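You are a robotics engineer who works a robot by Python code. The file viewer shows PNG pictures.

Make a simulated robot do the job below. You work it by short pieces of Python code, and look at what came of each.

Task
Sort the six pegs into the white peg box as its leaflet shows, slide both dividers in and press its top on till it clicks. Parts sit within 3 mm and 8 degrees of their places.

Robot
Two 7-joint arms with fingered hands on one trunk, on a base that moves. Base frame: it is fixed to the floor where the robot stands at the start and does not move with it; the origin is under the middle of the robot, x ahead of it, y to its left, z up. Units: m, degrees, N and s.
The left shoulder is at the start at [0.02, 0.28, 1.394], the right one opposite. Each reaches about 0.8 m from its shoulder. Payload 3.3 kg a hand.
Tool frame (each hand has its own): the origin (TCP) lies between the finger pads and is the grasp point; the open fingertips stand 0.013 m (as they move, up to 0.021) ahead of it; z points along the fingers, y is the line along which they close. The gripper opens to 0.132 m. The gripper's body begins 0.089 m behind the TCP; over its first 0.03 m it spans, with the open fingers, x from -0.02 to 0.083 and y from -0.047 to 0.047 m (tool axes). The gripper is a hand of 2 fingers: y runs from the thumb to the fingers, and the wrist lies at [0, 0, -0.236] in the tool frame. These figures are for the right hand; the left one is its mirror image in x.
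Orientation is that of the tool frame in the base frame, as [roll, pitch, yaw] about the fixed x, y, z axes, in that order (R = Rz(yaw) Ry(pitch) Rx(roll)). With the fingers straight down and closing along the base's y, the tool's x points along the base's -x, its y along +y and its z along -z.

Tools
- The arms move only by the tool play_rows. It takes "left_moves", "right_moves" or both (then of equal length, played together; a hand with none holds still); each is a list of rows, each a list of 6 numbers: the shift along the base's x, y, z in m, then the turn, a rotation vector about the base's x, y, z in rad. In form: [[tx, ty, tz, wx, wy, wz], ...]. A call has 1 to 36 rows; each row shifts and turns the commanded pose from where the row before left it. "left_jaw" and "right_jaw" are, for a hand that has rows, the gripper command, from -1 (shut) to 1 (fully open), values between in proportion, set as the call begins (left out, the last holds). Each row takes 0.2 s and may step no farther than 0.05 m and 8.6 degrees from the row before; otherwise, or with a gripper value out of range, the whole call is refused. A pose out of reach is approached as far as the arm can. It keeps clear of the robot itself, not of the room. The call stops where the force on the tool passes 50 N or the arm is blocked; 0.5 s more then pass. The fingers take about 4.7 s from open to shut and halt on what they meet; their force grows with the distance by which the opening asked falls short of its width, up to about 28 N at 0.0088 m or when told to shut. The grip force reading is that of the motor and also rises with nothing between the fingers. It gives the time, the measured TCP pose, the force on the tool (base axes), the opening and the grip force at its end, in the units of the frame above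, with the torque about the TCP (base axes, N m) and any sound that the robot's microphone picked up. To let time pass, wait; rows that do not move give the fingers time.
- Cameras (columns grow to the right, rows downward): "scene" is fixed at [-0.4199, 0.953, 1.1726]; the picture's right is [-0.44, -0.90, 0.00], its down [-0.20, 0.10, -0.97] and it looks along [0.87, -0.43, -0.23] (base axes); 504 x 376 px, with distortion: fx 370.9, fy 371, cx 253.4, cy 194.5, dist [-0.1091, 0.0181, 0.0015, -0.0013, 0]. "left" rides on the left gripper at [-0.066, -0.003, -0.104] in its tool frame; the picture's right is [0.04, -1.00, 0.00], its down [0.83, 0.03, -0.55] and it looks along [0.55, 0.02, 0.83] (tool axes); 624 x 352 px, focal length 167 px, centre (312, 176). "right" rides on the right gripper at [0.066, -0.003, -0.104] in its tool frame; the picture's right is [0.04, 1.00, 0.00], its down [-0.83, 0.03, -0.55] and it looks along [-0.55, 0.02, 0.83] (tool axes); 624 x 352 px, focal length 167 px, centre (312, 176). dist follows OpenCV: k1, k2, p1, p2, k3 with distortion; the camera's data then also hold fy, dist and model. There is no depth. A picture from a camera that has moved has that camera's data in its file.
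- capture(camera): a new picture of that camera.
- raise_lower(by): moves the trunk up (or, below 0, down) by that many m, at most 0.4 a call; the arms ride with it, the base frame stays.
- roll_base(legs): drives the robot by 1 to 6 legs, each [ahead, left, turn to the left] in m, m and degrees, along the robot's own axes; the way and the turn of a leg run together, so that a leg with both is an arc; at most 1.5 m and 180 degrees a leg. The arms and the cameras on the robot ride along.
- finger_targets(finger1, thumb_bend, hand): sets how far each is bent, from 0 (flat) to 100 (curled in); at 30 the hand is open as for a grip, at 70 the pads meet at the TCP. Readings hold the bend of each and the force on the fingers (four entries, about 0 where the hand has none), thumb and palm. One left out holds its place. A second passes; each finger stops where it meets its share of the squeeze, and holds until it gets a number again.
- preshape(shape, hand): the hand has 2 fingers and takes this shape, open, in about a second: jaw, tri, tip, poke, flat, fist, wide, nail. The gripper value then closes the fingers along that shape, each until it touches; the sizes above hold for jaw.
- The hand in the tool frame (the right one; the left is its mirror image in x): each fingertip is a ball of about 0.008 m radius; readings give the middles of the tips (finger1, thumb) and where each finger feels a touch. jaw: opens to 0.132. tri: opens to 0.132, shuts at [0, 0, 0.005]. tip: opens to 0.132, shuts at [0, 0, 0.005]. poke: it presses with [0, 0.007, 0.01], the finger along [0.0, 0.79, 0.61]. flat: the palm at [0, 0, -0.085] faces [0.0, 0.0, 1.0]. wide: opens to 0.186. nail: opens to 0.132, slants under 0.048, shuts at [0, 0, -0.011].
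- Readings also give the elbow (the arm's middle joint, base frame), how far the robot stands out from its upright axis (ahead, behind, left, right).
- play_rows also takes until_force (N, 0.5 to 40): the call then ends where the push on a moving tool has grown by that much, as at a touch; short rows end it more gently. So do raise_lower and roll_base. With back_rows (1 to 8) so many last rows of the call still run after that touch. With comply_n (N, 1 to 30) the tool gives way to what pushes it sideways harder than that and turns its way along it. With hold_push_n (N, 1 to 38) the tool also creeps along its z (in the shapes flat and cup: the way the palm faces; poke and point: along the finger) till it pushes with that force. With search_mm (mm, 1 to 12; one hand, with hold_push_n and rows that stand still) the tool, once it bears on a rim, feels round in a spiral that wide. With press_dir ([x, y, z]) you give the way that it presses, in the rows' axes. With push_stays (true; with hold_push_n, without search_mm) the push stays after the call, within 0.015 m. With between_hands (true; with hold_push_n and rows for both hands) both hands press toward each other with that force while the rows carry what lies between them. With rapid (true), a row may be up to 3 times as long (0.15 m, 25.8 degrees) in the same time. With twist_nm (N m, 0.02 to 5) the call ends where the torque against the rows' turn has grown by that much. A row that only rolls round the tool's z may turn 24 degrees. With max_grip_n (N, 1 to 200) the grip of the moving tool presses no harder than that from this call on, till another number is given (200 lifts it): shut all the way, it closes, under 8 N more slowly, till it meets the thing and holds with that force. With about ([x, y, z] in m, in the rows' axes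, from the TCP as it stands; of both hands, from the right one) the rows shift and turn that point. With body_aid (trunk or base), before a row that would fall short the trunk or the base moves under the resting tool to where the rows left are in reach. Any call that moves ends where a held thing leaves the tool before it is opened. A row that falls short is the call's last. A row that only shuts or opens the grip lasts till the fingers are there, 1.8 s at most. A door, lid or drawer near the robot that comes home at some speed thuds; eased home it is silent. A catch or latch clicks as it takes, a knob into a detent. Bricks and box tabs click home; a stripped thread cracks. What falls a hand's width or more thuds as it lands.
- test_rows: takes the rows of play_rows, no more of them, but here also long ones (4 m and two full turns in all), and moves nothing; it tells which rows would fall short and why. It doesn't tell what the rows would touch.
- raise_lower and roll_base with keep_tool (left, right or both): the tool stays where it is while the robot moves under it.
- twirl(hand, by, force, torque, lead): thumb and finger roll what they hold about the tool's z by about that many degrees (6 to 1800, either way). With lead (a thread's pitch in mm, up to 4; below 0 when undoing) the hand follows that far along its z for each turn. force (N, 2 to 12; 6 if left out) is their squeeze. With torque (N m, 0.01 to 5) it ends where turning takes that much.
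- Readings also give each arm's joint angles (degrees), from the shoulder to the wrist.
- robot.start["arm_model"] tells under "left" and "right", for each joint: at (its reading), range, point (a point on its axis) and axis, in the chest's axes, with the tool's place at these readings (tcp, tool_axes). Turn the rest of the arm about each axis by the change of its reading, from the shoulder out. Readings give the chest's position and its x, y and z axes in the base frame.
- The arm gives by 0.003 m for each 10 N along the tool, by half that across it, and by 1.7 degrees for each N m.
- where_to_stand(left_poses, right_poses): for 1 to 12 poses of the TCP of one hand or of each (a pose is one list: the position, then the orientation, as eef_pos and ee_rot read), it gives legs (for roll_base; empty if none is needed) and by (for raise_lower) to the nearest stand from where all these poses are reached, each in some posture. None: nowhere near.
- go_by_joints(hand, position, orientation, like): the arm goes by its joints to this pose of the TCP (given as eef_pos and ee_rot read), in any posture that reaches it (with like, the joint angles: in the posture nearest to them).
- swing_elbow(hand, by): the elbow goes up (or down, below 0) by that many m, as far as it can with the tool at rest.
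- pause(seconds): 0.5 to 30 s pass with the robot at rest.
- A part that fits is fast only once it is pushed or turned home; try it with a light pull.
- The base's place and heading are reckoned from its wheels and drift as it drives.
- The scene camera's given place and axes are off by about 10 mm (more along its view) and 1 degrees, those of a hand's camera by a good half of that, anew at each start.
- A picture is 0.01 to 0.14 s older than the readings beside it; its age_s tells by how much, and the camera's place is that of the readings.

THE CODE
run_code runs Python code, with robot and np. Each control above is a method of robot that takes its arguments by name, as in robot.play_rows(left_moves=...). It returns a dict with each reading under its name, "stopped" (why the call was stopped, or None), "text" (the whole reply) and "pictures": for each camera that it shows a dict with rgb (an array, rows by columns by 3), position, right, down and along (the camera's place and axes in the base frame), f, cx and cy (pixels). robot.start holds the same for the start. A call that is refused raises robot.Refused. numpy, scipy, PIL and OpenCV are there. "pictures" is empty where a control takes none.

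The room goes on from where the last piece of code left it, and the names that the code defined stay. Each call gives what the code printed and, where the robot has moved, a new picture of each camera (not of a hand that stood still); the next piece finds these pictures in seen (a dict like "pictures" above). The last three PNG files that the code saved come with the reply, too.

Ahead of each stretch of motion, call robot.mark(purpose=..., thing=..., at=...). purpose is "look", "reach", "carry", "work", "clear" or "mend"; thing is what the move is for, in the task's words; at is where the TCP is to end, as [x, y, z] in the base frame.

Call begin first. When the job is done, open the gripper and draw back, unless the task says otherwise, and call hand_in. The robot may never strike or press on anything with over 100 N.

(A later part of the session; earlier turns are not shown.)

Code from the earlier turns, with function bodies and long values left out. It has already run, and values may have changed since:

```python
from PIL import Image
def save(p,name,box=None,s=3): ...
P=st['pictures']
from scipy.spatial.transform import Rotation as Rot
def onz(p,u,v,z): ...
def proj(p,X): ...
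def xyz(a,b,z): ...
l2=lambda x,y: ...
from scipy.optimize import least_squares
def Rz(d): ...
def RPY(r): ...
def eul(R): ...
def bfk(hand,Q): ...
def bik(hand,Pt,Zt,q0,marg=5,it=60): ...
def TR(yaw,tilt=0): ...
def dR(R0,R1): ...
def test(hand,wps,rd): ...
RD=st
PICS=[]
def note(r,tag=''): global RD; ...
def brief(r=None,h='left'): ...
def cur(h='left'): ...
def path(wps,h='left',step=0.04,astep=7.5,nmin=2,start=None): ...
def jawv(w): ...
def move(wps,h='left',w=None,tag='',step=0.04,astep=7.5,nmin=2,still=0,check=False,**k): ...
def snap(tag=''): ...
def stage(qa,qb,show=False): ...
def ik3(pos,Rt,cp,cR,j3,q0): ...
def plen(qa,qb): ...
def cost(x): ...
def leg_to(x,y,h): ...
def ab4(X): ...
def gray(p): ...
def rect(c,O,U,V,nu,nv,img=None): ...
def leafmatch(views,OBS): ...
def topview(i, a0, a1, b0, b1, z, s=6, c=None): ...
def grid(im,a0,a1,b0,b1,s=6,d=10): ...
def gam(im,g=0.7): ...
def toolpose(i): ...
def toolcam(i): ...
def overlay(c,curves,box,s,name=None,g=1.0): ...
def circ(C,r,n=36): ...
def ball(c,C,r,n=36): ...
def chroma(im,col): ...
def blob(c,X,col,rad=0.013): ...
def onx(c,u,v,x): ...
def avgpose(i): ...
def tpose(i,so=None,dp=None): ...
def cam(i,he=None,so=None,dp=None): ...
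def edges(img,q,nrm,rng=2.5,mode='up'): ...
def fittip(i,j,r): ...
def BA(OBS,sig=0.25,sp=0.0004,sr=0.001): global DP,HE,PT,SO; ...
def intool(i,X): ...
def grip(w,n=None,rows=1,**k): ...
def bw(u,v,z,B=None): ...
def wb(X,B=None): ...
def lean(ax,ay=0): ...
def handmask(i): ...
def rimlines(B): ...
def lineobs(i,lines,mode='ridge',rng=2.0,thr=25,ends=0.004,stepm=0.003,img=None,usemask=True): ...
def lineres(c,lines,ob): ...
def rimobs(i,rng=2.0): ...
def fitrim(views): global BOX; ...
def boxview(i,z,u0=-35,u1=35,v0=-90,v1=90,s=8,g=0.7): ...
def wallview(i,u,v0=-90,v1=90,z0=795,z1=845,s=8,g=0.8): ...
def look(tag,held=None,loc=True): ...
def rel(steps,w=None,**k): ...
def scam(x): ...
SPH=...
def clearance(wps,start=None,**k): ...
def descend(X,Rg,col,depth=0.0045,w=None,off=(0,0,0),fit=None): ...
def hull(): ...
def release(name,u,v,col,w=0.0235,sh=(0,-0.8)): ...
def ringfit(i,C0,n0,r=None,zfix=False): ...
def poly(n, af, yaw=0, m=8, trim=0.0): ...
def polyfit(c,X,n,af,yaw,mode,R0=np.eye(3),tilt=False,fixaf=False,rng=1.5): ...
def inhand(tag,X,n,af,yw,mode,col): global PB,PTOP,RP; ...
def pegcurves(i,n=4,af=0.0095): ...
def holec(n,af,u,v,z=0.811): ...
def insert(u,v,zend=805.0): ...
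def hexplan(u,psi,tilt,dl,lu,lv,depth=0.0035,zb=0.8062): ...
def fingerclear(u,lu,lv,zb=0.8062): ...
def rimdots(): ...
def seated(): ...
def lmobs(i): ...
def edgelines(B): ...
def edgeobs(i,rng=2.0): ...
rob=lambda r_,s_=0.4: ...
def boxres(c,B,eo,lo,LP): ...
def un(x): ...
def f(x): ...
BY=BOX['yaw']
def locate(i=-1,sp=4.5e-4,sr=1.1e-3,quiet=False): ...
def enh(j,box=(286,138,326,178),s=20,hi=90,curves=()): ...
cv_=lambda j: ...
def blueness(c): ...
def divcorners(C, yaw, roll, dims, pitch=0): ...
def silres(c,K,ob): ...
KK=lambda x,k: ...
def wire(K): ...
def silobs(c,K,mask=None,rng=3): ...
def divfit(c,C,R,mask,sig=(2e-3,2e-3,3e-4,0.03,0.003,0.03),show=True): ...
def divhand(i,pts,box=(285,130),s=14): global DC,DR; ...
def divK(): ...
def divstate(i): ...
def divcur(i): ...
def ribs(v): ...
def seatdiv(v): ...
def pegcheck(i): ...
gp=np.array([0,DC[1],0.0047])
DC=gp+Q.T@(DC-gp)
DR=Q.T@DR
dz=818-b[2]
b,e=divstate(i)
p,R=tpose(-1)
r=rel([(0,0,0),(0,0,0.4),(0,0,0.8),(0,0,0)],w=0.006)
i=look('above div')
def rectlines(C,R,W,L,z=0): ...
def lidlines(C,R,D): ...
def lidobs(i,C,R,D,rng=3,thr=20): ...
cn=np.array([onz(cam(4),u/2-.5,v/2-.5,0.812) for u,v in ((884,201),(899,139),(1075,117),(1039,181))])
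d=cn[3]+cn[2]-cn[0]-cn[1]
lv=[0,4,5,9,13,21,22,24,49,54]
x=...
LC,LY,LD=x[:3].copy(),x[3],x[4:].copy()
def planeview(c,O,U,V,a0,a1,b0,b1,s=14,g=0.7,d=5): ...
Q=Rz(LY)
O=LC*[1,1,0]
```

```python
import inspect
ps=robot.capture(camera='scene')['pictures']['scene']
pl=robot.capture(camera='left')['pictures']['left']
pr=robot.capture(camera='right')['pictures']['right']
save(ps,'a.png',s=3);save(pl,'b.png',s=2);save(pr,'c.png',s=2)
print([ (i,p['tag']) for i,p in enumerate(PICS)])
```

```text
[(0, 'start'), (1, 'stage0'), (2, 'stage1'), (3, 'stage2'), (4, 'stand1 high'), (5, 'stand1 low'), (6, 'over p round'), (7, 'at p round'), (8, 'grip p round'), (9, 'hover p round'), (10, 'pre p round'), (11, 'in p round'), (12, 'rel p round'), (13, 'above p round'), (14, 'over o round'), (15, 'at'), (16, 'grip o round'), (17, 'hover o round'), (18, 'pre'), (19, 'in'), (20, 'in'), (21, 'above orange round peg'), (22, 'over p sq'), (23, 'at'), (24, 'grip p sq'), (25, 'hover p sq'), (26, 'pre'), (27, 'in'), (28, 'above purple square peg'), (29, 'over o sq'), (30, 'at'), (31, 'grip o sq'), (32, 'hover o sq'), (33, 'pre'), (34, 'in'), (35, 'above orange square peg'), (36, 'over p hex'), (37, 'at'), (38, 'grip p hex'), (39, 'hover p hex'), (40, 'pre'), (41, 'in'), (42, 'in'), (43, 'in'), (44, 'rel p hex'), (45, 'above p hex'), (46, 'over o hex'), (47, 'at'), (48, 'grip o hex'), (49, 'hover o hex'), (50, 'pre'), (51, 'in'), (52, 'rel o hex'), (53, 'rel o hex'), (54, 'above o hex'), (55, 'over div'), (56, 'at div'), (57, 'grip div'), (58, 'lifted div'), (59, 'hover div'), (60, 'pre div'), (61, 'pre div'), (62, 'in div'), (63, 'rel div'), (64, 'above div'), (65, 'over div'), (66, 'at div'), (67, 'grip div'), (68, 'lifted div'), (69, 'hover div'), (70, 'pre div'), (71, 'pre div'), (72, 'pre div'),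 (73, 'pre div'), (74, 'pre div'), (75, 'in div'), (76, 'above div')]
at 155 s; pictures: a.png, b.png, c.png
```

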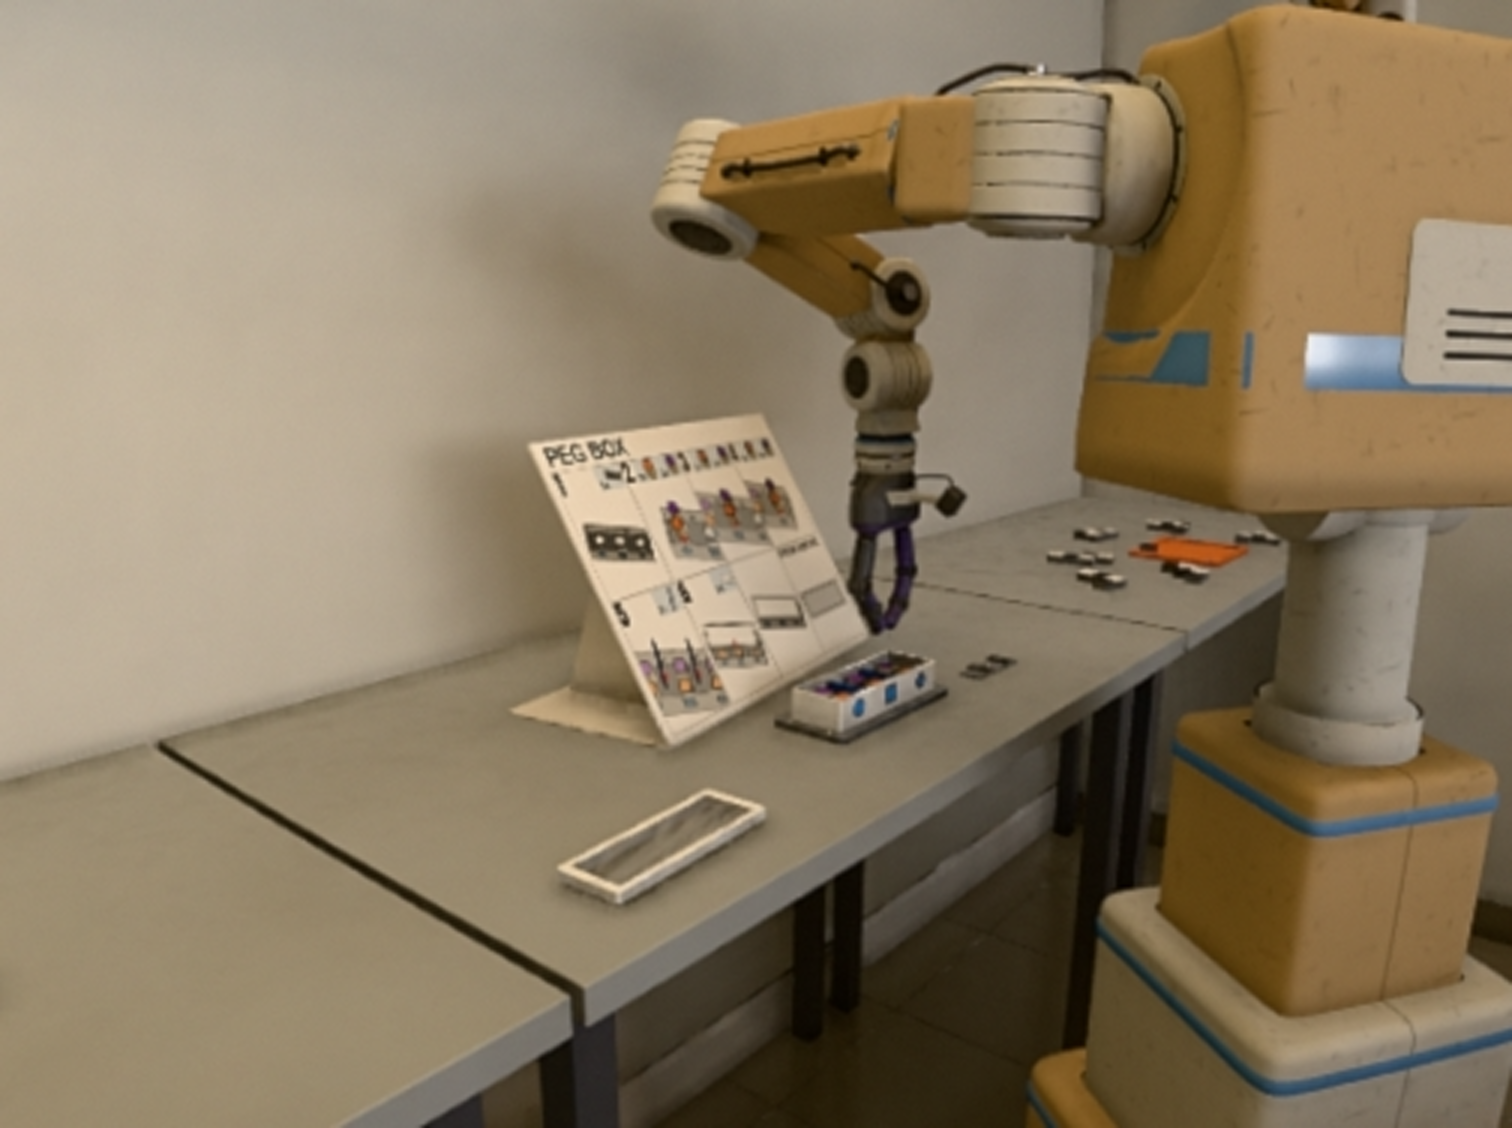

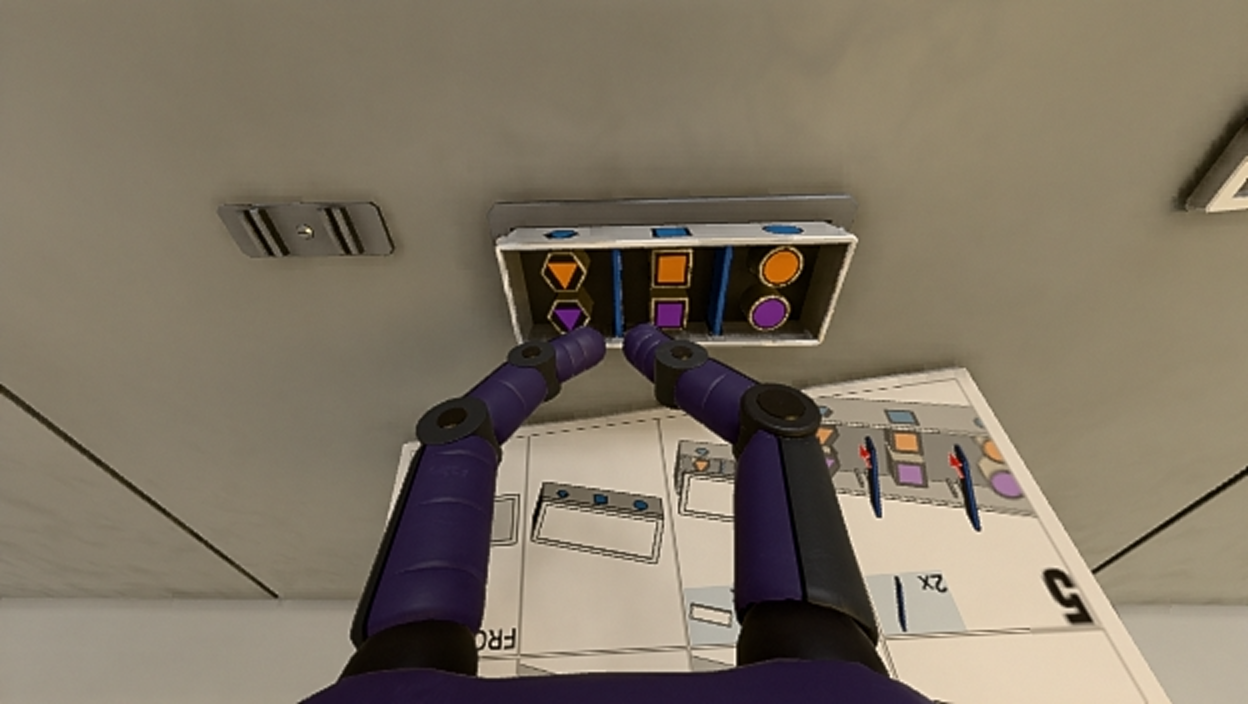

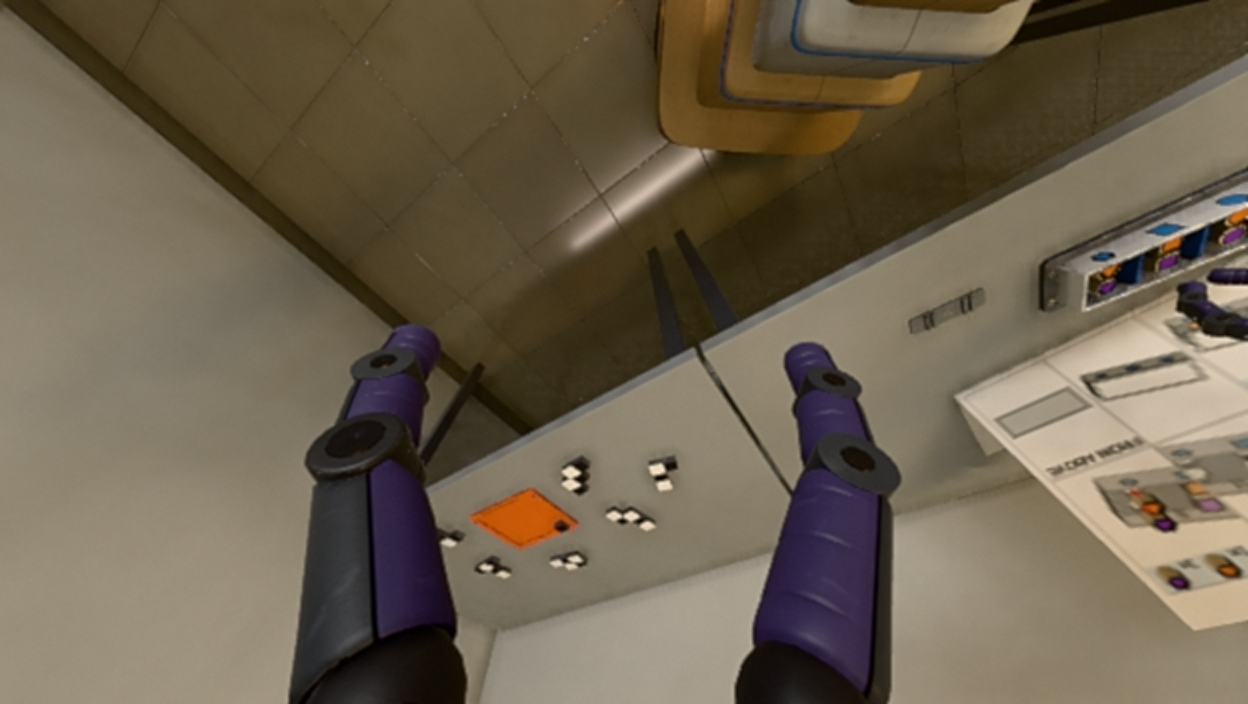

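```python
seenw=set()
for i,p in enumerate(PICS):
    t=p.get('tips')
    if t is None: continue
    t=np.array(t);w=round((t[0,1]-t[1,1])*1000/2)*2
    if w not in seenw: seenw.add(w);print(i,p['tag'],t.tolist())
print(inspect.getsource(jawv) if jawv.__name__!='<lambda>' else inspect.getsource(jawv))
print(SPH)
RL=TR(LY-90);RB=TR(BY-90)
over=LC+[0,0,0.05]
wps=[(bw(-0.015,0.06,0.91),TR(BY-25)),(xyz(0.53,0.43,0.90),TR(LY-80)),(over,RL)]
print(test('left',wps+[(LC+[0,0,0.005],RL),(LC+[0,0,0.08],RL),(bw(0,0,0.88),RB),(bw(0,0,0.845),RB)],RD)['text'])
print(clearance(wps), clearance([(bw(0,0,0.88),RB),(bw(0,0,0.845),RB)],start=(LC+[0,0,0.08],RL)))
print(ab4(bw(0,0,0.8)))
save(ps,'a.png',(175,250,270,310),12)
```

```text
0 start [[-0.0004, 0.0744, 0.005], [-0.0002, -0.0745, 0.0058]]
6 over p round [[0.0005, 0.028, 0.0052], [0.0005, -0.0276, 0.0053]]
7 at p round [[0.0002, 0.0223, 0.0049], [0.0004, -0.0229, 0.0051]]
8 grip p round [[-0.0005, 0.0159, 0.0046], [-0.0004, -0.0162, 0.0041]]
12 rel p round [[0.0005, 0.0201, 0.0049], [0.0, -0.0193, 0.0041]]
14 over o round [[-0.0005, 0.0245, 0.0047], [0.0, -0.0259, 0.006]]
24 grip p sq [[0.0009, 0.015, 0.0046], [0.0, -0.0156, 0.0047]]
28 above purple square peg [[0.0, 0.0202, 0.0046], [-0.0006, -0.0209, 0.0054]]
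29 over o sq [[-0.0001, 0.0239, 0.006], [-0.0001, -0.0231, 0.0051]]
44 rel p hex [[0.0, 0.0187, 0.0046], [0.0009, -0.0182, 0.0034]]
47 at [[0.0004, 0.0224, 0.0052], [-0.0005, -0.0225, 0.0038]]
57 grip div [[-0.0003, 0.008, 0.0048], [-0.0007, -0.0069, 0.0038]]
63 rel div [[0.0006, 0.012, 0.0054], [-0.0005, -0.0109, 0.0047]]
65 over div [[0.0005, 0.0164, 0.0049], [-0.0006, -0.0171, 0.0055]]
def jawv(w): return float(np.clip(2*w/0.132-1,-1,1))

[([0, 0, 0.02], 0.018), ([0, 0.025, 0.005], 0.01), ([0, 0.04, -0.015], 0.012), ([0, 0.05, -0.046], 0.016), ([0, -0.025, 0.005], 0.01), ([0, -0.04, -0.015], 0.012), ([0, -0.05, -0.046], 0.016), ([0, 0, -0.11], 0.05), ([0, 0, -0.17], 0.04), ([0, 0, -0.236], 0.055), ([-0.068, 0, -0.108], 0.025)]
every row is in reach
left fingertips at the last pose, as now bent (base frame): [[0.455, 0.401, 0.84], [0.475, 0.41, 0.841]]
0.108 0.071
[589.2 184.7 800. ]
at 155 s; pictures: scene, a.png
```

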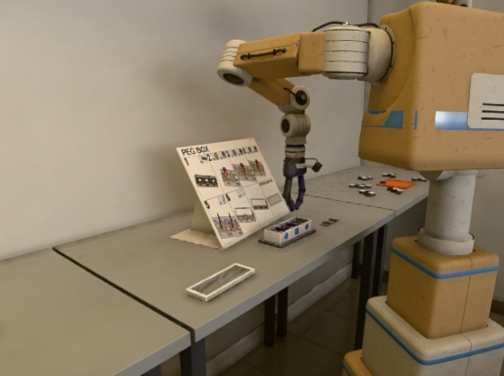

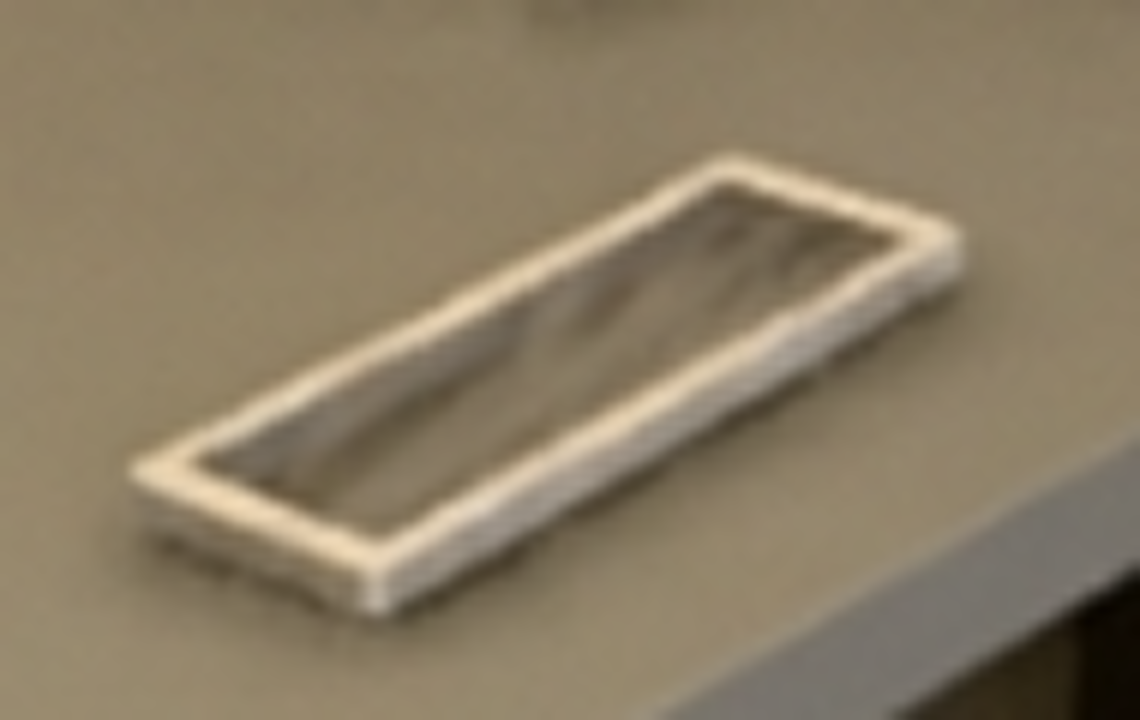

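```python
robot.mark(purpose='reach',thing='top of the peg box',at=(LC+[0,0,0.002]).round(4).tolist())
over=LC+[0,0,0.035]
wps=[(bw(-0.02,0.10,0.905),TR(BY-32)),(xyz(0.528,0.47,0.888),TR(LY-80)),(over,RL)]
r=move(wps,w=0.076,step=0.04,check=True,still=1)
i=look('over lid',loc=False)
def dots(lines,n=30): return [A+np.linspace(0,1,n)[:,None]*(B-A) for A,B in lines]
overlay(cam(i),dots(lidlines(LC,Rz(LY),LD)),(162,20,462,352),4,'a.png');print(r['left_fingertips'])
```

```text
t 159.1 stopped None | pos [0.2616, 0.6923, 0.8446] rot [179.8, -0.1, -61.9] F [0.9, 0.1, 0.5] w 0.0752 gf 0.1 q [88.2, 121.2, -127.9, 122.4, -54.3, -18.8, -55.1] chest z 1.2789
    left joints allow a turn about the tool's z of : [120.0, -230.0]
[[-0.0001, 0.046, 0.0044], [0.0005, -0.0464, 0.0047]]
at 159 s; pictures: scene, left, a.png
```

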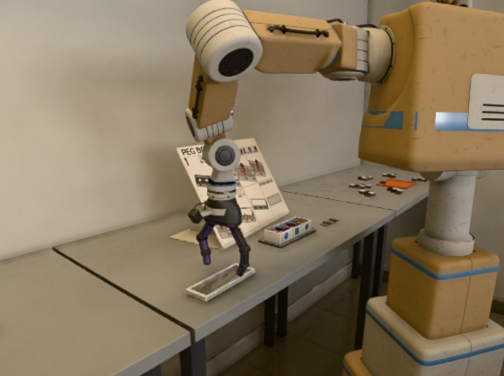

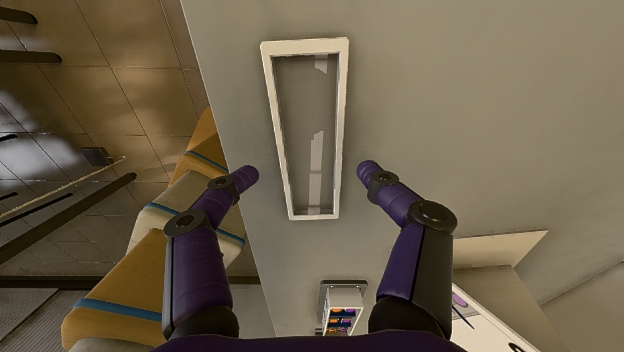

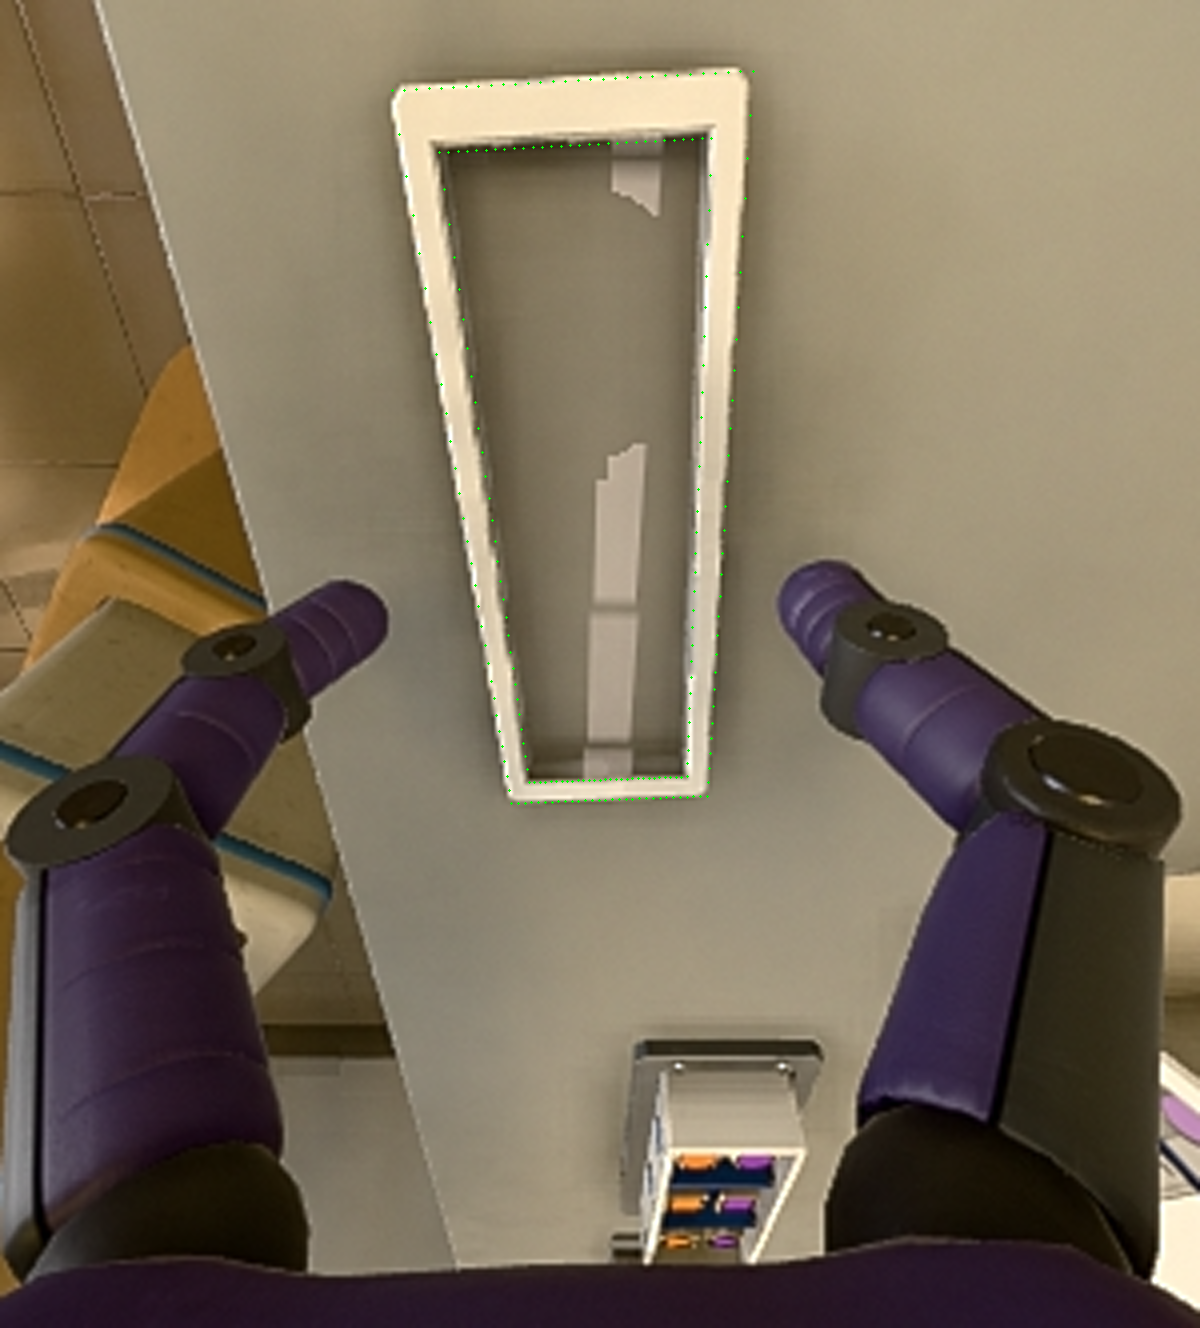

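```python
def lidfit(i,C,R,D=LD,free=(0,1,2,5),rng=3,pr=True,outer_only=False):
    C=np.array(C);free=list(free)
    for it in range(3):
        ob=lidobs(i,C,R,D,rng if it<1 else 2)
        def mk(x):
            y=np.zeros(6);y[free]=x[:len(free)];D2=np.array(D)+np.r_[0,0,x[len(free):]]
            return C+y[:3],R@Rot.from_rotvec(y[3:]).as_matrix(),D2
        def f(x):
            C2,R2,D2=mk(x);return np.r_[rob(np.concatenate(lineres(cam(i),lidlines(C2,R2,D2),ob))),x[len(free):]/1e-3]
        s=least_squares(f,np.zeros(len(free)+2),x_scale=1e-3);C,R,D2=mk(s.x)
    if pr: print([(len(r_),round(float(np.median(r_)),2) if len(r_) else None) for r_ in lineres(cam(i),lidlines(C,R,D2),ob)],(D2*1000).round(1))
    return C,R,D2
C1,R1,D1=lidfit(i,LC,Rz(LY));print(ab4(C1),eul(R1))
C2,R2,D2=lidfit(i,LC,Rz(LY),free=range(6));print(ab4(C2),eul(R2))
print(ab4(tpose(i)[0]),eul(tpose(i)[1]))
overlay(cam(i),dots(lidlines(C1,R1,D1)),(232,20,392,240),6,'a.png');
```

```text
[(53, 0.1), (53, 0.1), (17, -0.09), (17, -0.0), (47, -0.15), (47, -0.14), (12, 0.14), (11, 0.15)] [29.  83.3 23.  75. ]
[518.3 528.6 810.2] [ 0.          0.         28.25895041]
[(53, 0.1), (53, 0.1), (17, -0.1), (17, 0.01), (47, -0.13), (47, -0.11), (12, 0.14), (11, 0.14)] [29.  83.3 23.  75. ]
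[518.3 528.6 810.3] [-0.00426565 -0.33333564 28.25816336]
[516.4 527.9 844.3] [179.77594427  -0.04045731 -61.92329415]
at 159 s; pictures: a.png
```

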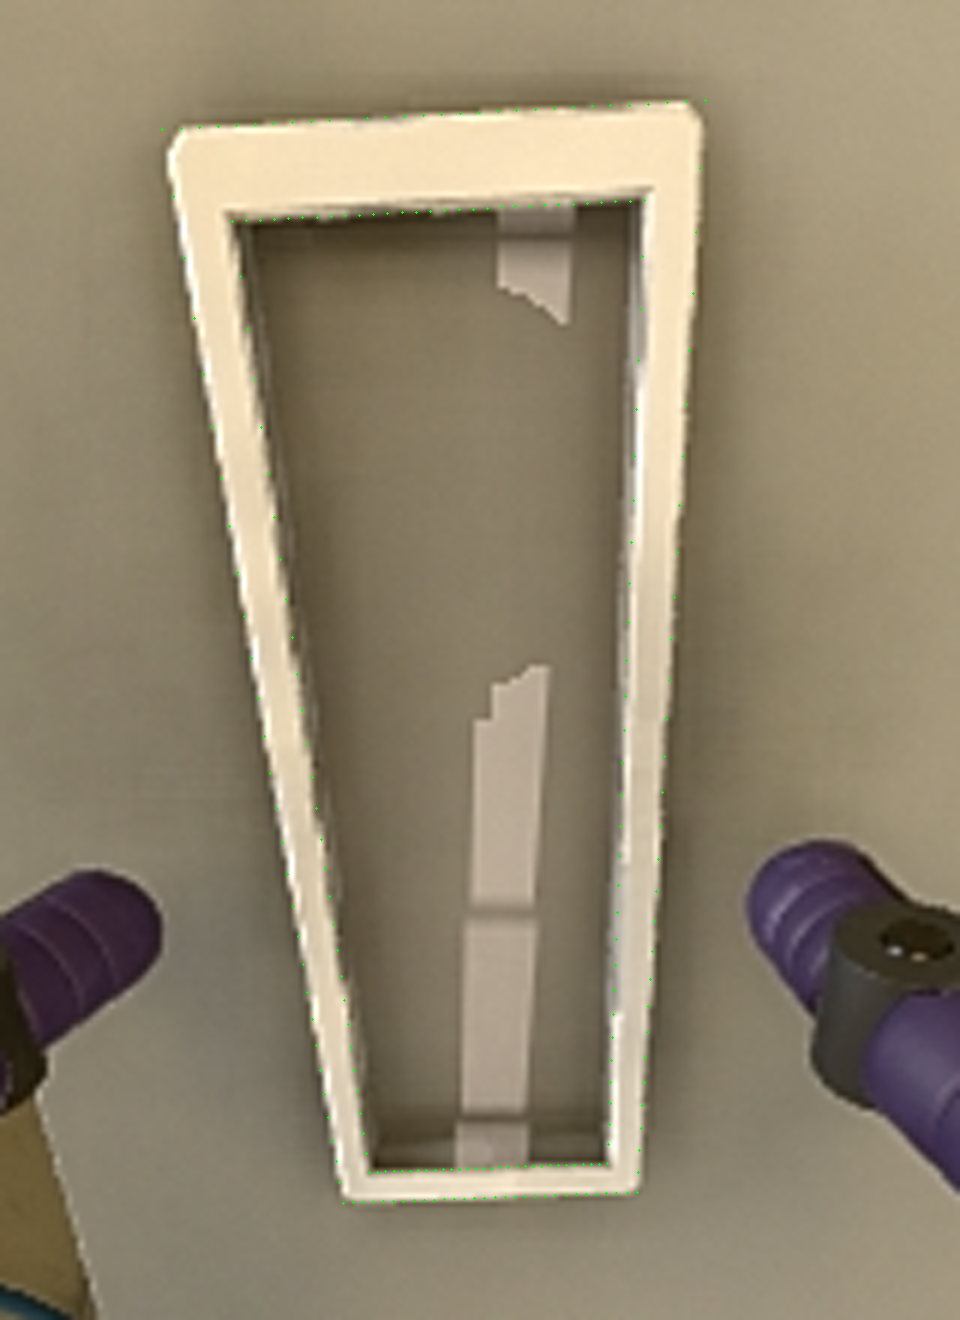

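```python
LC1,LY1=C1,28.26;RL=TR(LY1-90)
tgt=np.r_[LC1[:2],0.8117]
r=move([(tgt+[0,0,0.015],RL),(tgt,RL)],w=0.068,step=0.008,start=tpose(-1),check=True,still=1,until_force=3) if 'start' in inspect.signature(move).parameters else None
if r is None:
    rows=path([(tgt+[0,0,0.015],RL),(tgt,RL)],step=0.008,start=tpose(-1))+[[0]*6]
    r=note(robot.play_rows(left_moves=rows,left_jaw=jawv(0.068),until_force=3));brief()
i=look('at lid',loc=False)
C1,R1,D1=lidfit(i,LC1,Rz(LY1));print(ab4(C1),eul(R1));print(ab4(tpose(i)[0]),eul(tpose(i)[1]));print('in tool',intool(i,C1));print(r['left_fingertips'],r['left_finger forces'])
overlay(cam(i),dots(lidlines(C1,R1,D1)),(202,20,422,280),5,'a.png');
```

```text
t 161.3 stopped stopped in row 7 (left hand): the force on the tool changed by as much as was asked; the commanded pose now lies on the row's line, as far along as the tool got | pos [0.2647, 0.6918, 0.8138] rot [-179.7, -0.2, -61.9] F [-0.2, -0.5, 2.1] w 0.0679 gf 0.1 q [91.7, 117.7, -138.2, 117.5, -46.1, -20.4, -58.0] chest z 1.2789
    left_touch : [[-0.0015, 0.0435, 0.0139], None]
    left joints allow a turn about the tool's z of : [120.0, -240.0]
    stopped in row 7 (left hand) : the force on the tool changed by as much as was asked; the commanded pose now lies on the row's line, as far along as the tool got
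[(48, 0.0), (47, -0.1), (17, 0.1), (17, -0.01), (47, 0.07), (46, 0.06), (12, 0.02), (11, -0.01)] [29.  83.3 23.  75. ]
[518.8 528.7 809.8] [ 0.          0.         28.36328613]
[518.6 527.6 813.8] [-179.68011176   -0.18430323  -61.87321206]
in tool [-1.07 -0.25  3.98]
[[-0.0004, 0.0419, 0.0051], [0.0003, -0.0413, 0.0048]] [1.5, 0.0, 0.1, 0.0, 0.0, 0.0]
at 161 s; pictures: scene, left, a.png
```

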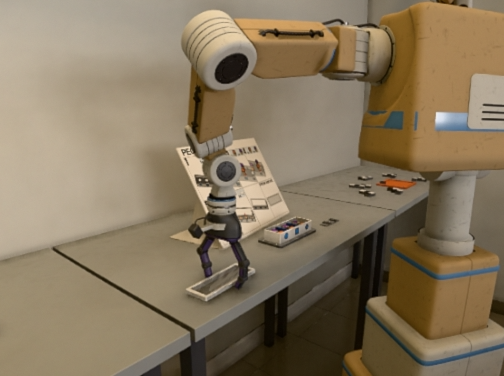

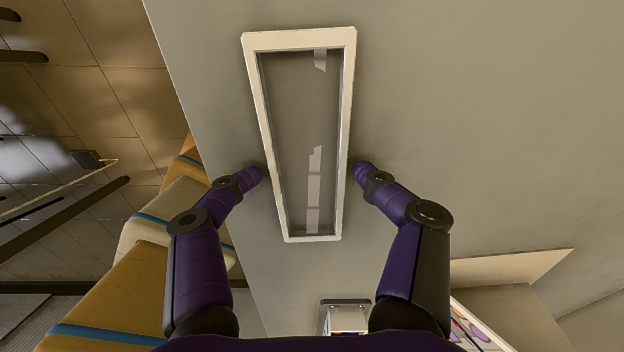

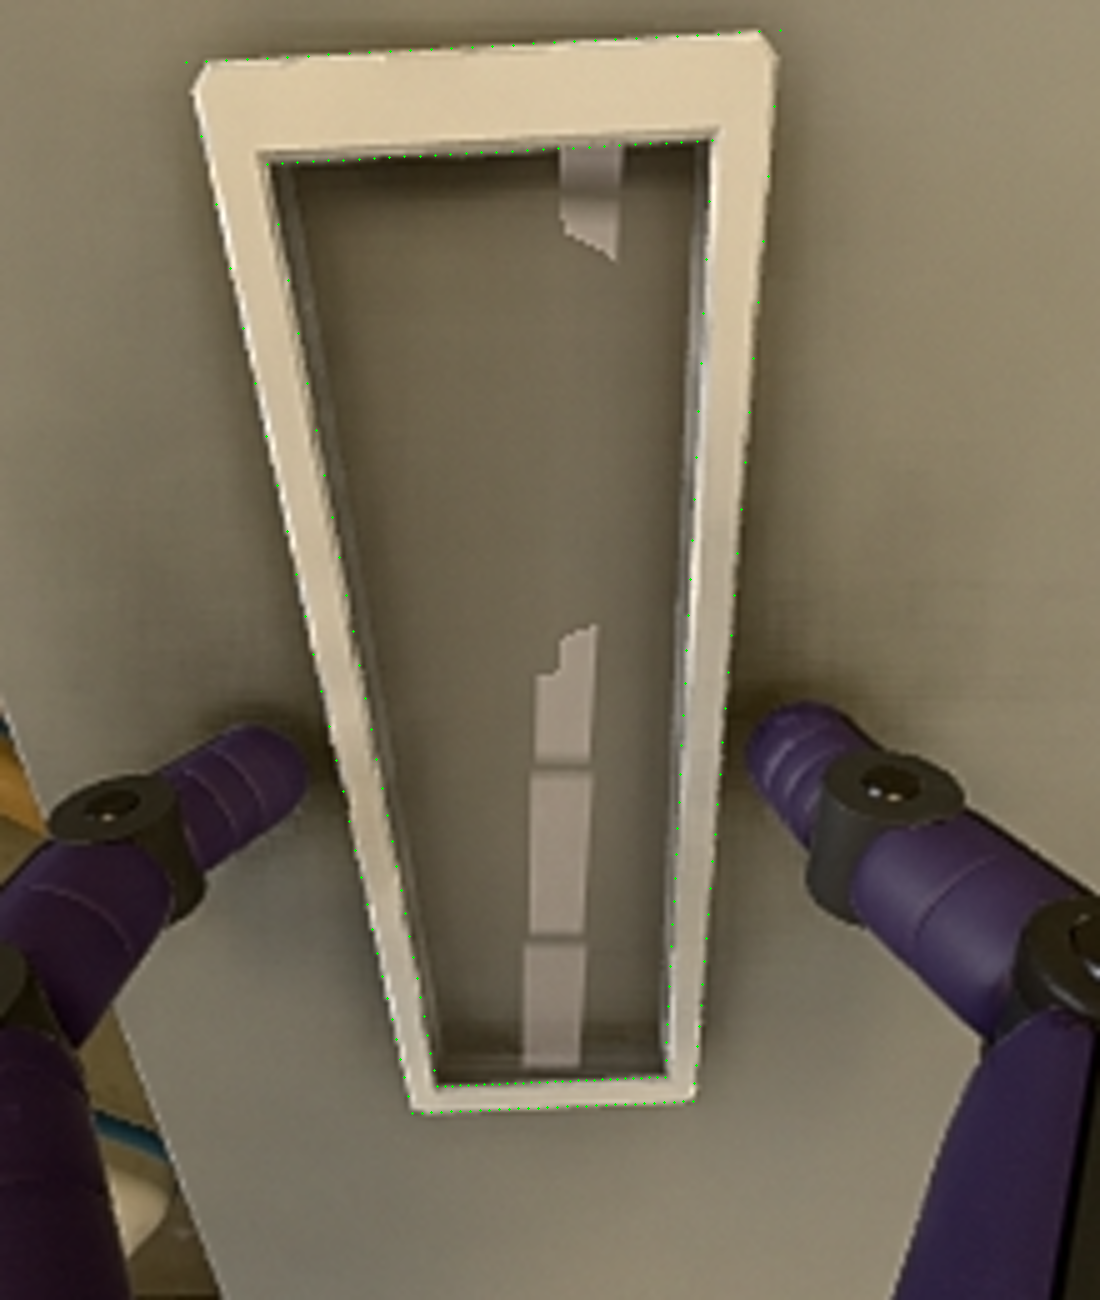

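```python
r=grip(0,12,rows=2)
i=look('grip lid',loc=False)
C1,R1,D1=lidfit(i,C1,R1,free=range(6));print(ab4(C1),eul(R1));print(ab4(tpose(i)[0]),eul(tpose(i)[1]));print('in tool',intool(i,C1))
overlay(cam(i),dots(lidlines(C1,R1,D1)),(202,20,422,280),5,'a.png');
```

```text
t 163.4 stopped None | pos [0.2656, 0.6925, 0.8138] rot [-179.7, -0.2, -61.9] F [-0.2, -0.8, 0.6] w 0.0525 gf 12.4 q [91.7, 117.8, -138.2, 117.4, -46.0, -20.2, -58.2] chest z 1.2789
    left_mean force : [-0.2, 0.09, 1.26]
    left_touch : [[-0.0003, 0.0311, 0.0059], [-0.0009, -0.0287, 0.0042]]
    right_mean force : [-0.12, -0.09, -0.15]
    left joints allow a turn about the tool's z of : [120.0, -240.0]
   tips [[-0.0006, 0.0349, 0.0048], [0.0012, -0.0322, 0.0047]] [12.8, 0.0, 0.0, 0.0, 11.1, 0.0] [53.0, 55.0]
[(43, -0.0), (43, 0.09), (17, -0.0), (17, 0.01), (39, 0.04), (38, 0.05), (12, -0.15), (11, -0.04)] [29.  83.3 23.  74.9]
[517.8 529.1 810.4] [-0.12706255  0.0988076  28.26241047]
[519.5 528.1 814.3] [-179.68549284   -0.17555669  -61.90930289]
in tool [-1.09  1.71  3.91]
at 163 s; pictures: scene, left, a.png
```

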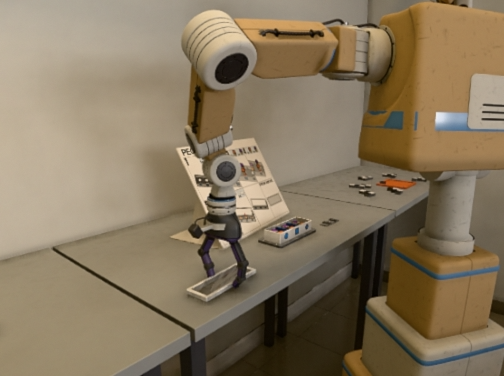

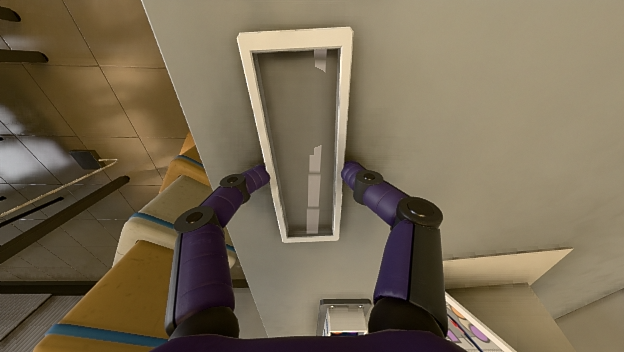

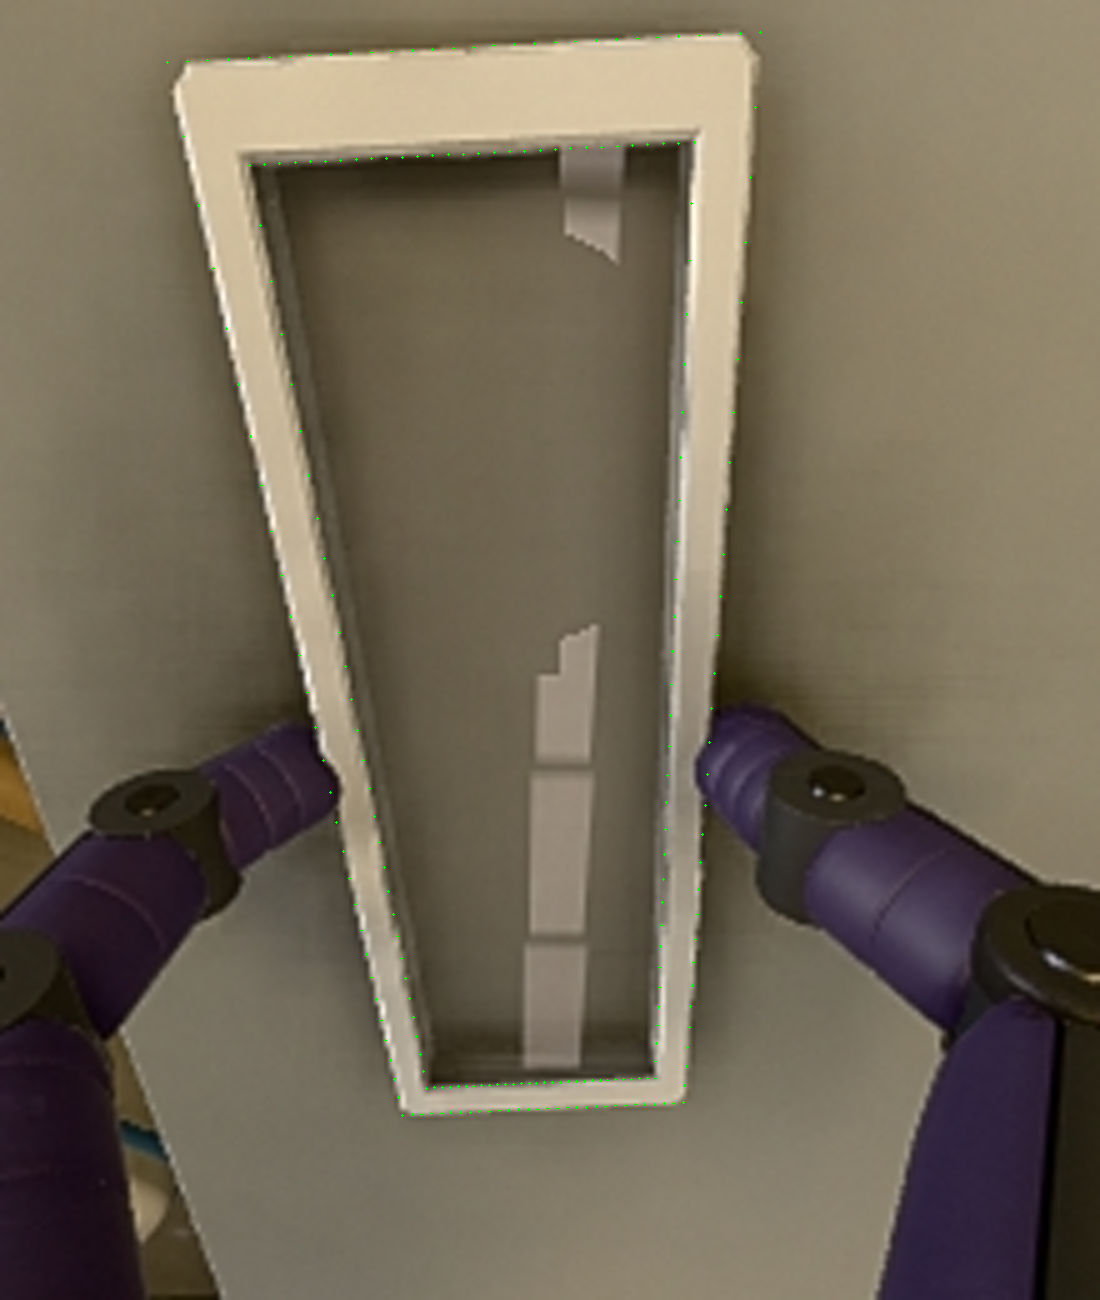

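```python
p_,R_=tpose(i);LT=(R_.T@(C1-p_),R_.T@R1)
robot.mark(purpose='carry',thing='top of the peg box',at=bw(0,0,0.846).round(4).tolist())
r=rel([(0,0,4),(0,0,8),(0,-1,8),(0,-2,6)])
def lidnow(tag,loc=False,ov=True):
    global LT
    i=look(tag,loc=False);p_,R_=tpose(i)
    C,R,D=lidfit(i,p_+R_@LT[0],R_@LT[1],free=range(6));LT=(R_.T@(C-p_),R_.T@R)
    print('lid box-frame',wb(C),eul(Rz(-BY)@R).round(2),'in tool',(LT[0]*1000).round(2),eul(RPY([180,0,-90])@LT[1]).round(2))
    if ov: overlay(cam(i),dots(lidlines(C,R,D)),(202,20,422,280),5,'a.png')
    return i,C,R
i,C1,R1=lidnow('lifted lid')
```

```text
t 164.5 stopped None | pos [0.265, 0.6905, 0.8401] rot [-179.7, -0.2, -61.8] F [-0.1, -0.2, -0.6] w 0.0525 gf 12.2 q [87.3, 120.2, -129.1, 122.4, -51.5, -19.6, -55.0] chest z 1.2789
    left_touch : [[0.0003, 0.0297, 0.0046], [-0.0006, -0.0279, 0.0055]]
    left joints allow a turn about the tool's z of : [120.0, -230.0]
[(44, 0.1), (43, 0.11), (17, -0.01), (17, -0.02), (41, -0.06), (38, -0.07), (12, 0.15), (10, 0.03)] [29.  83.3 22.9 75.1]
lid box-frame [-67.4  342.48 836.05] [-0.4  -0.39  3.85] in tool [-1.09  1.94  4.06] [-0.2  -0.07  0.17]
at 164 s; pictures: scene, left, a.png
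```

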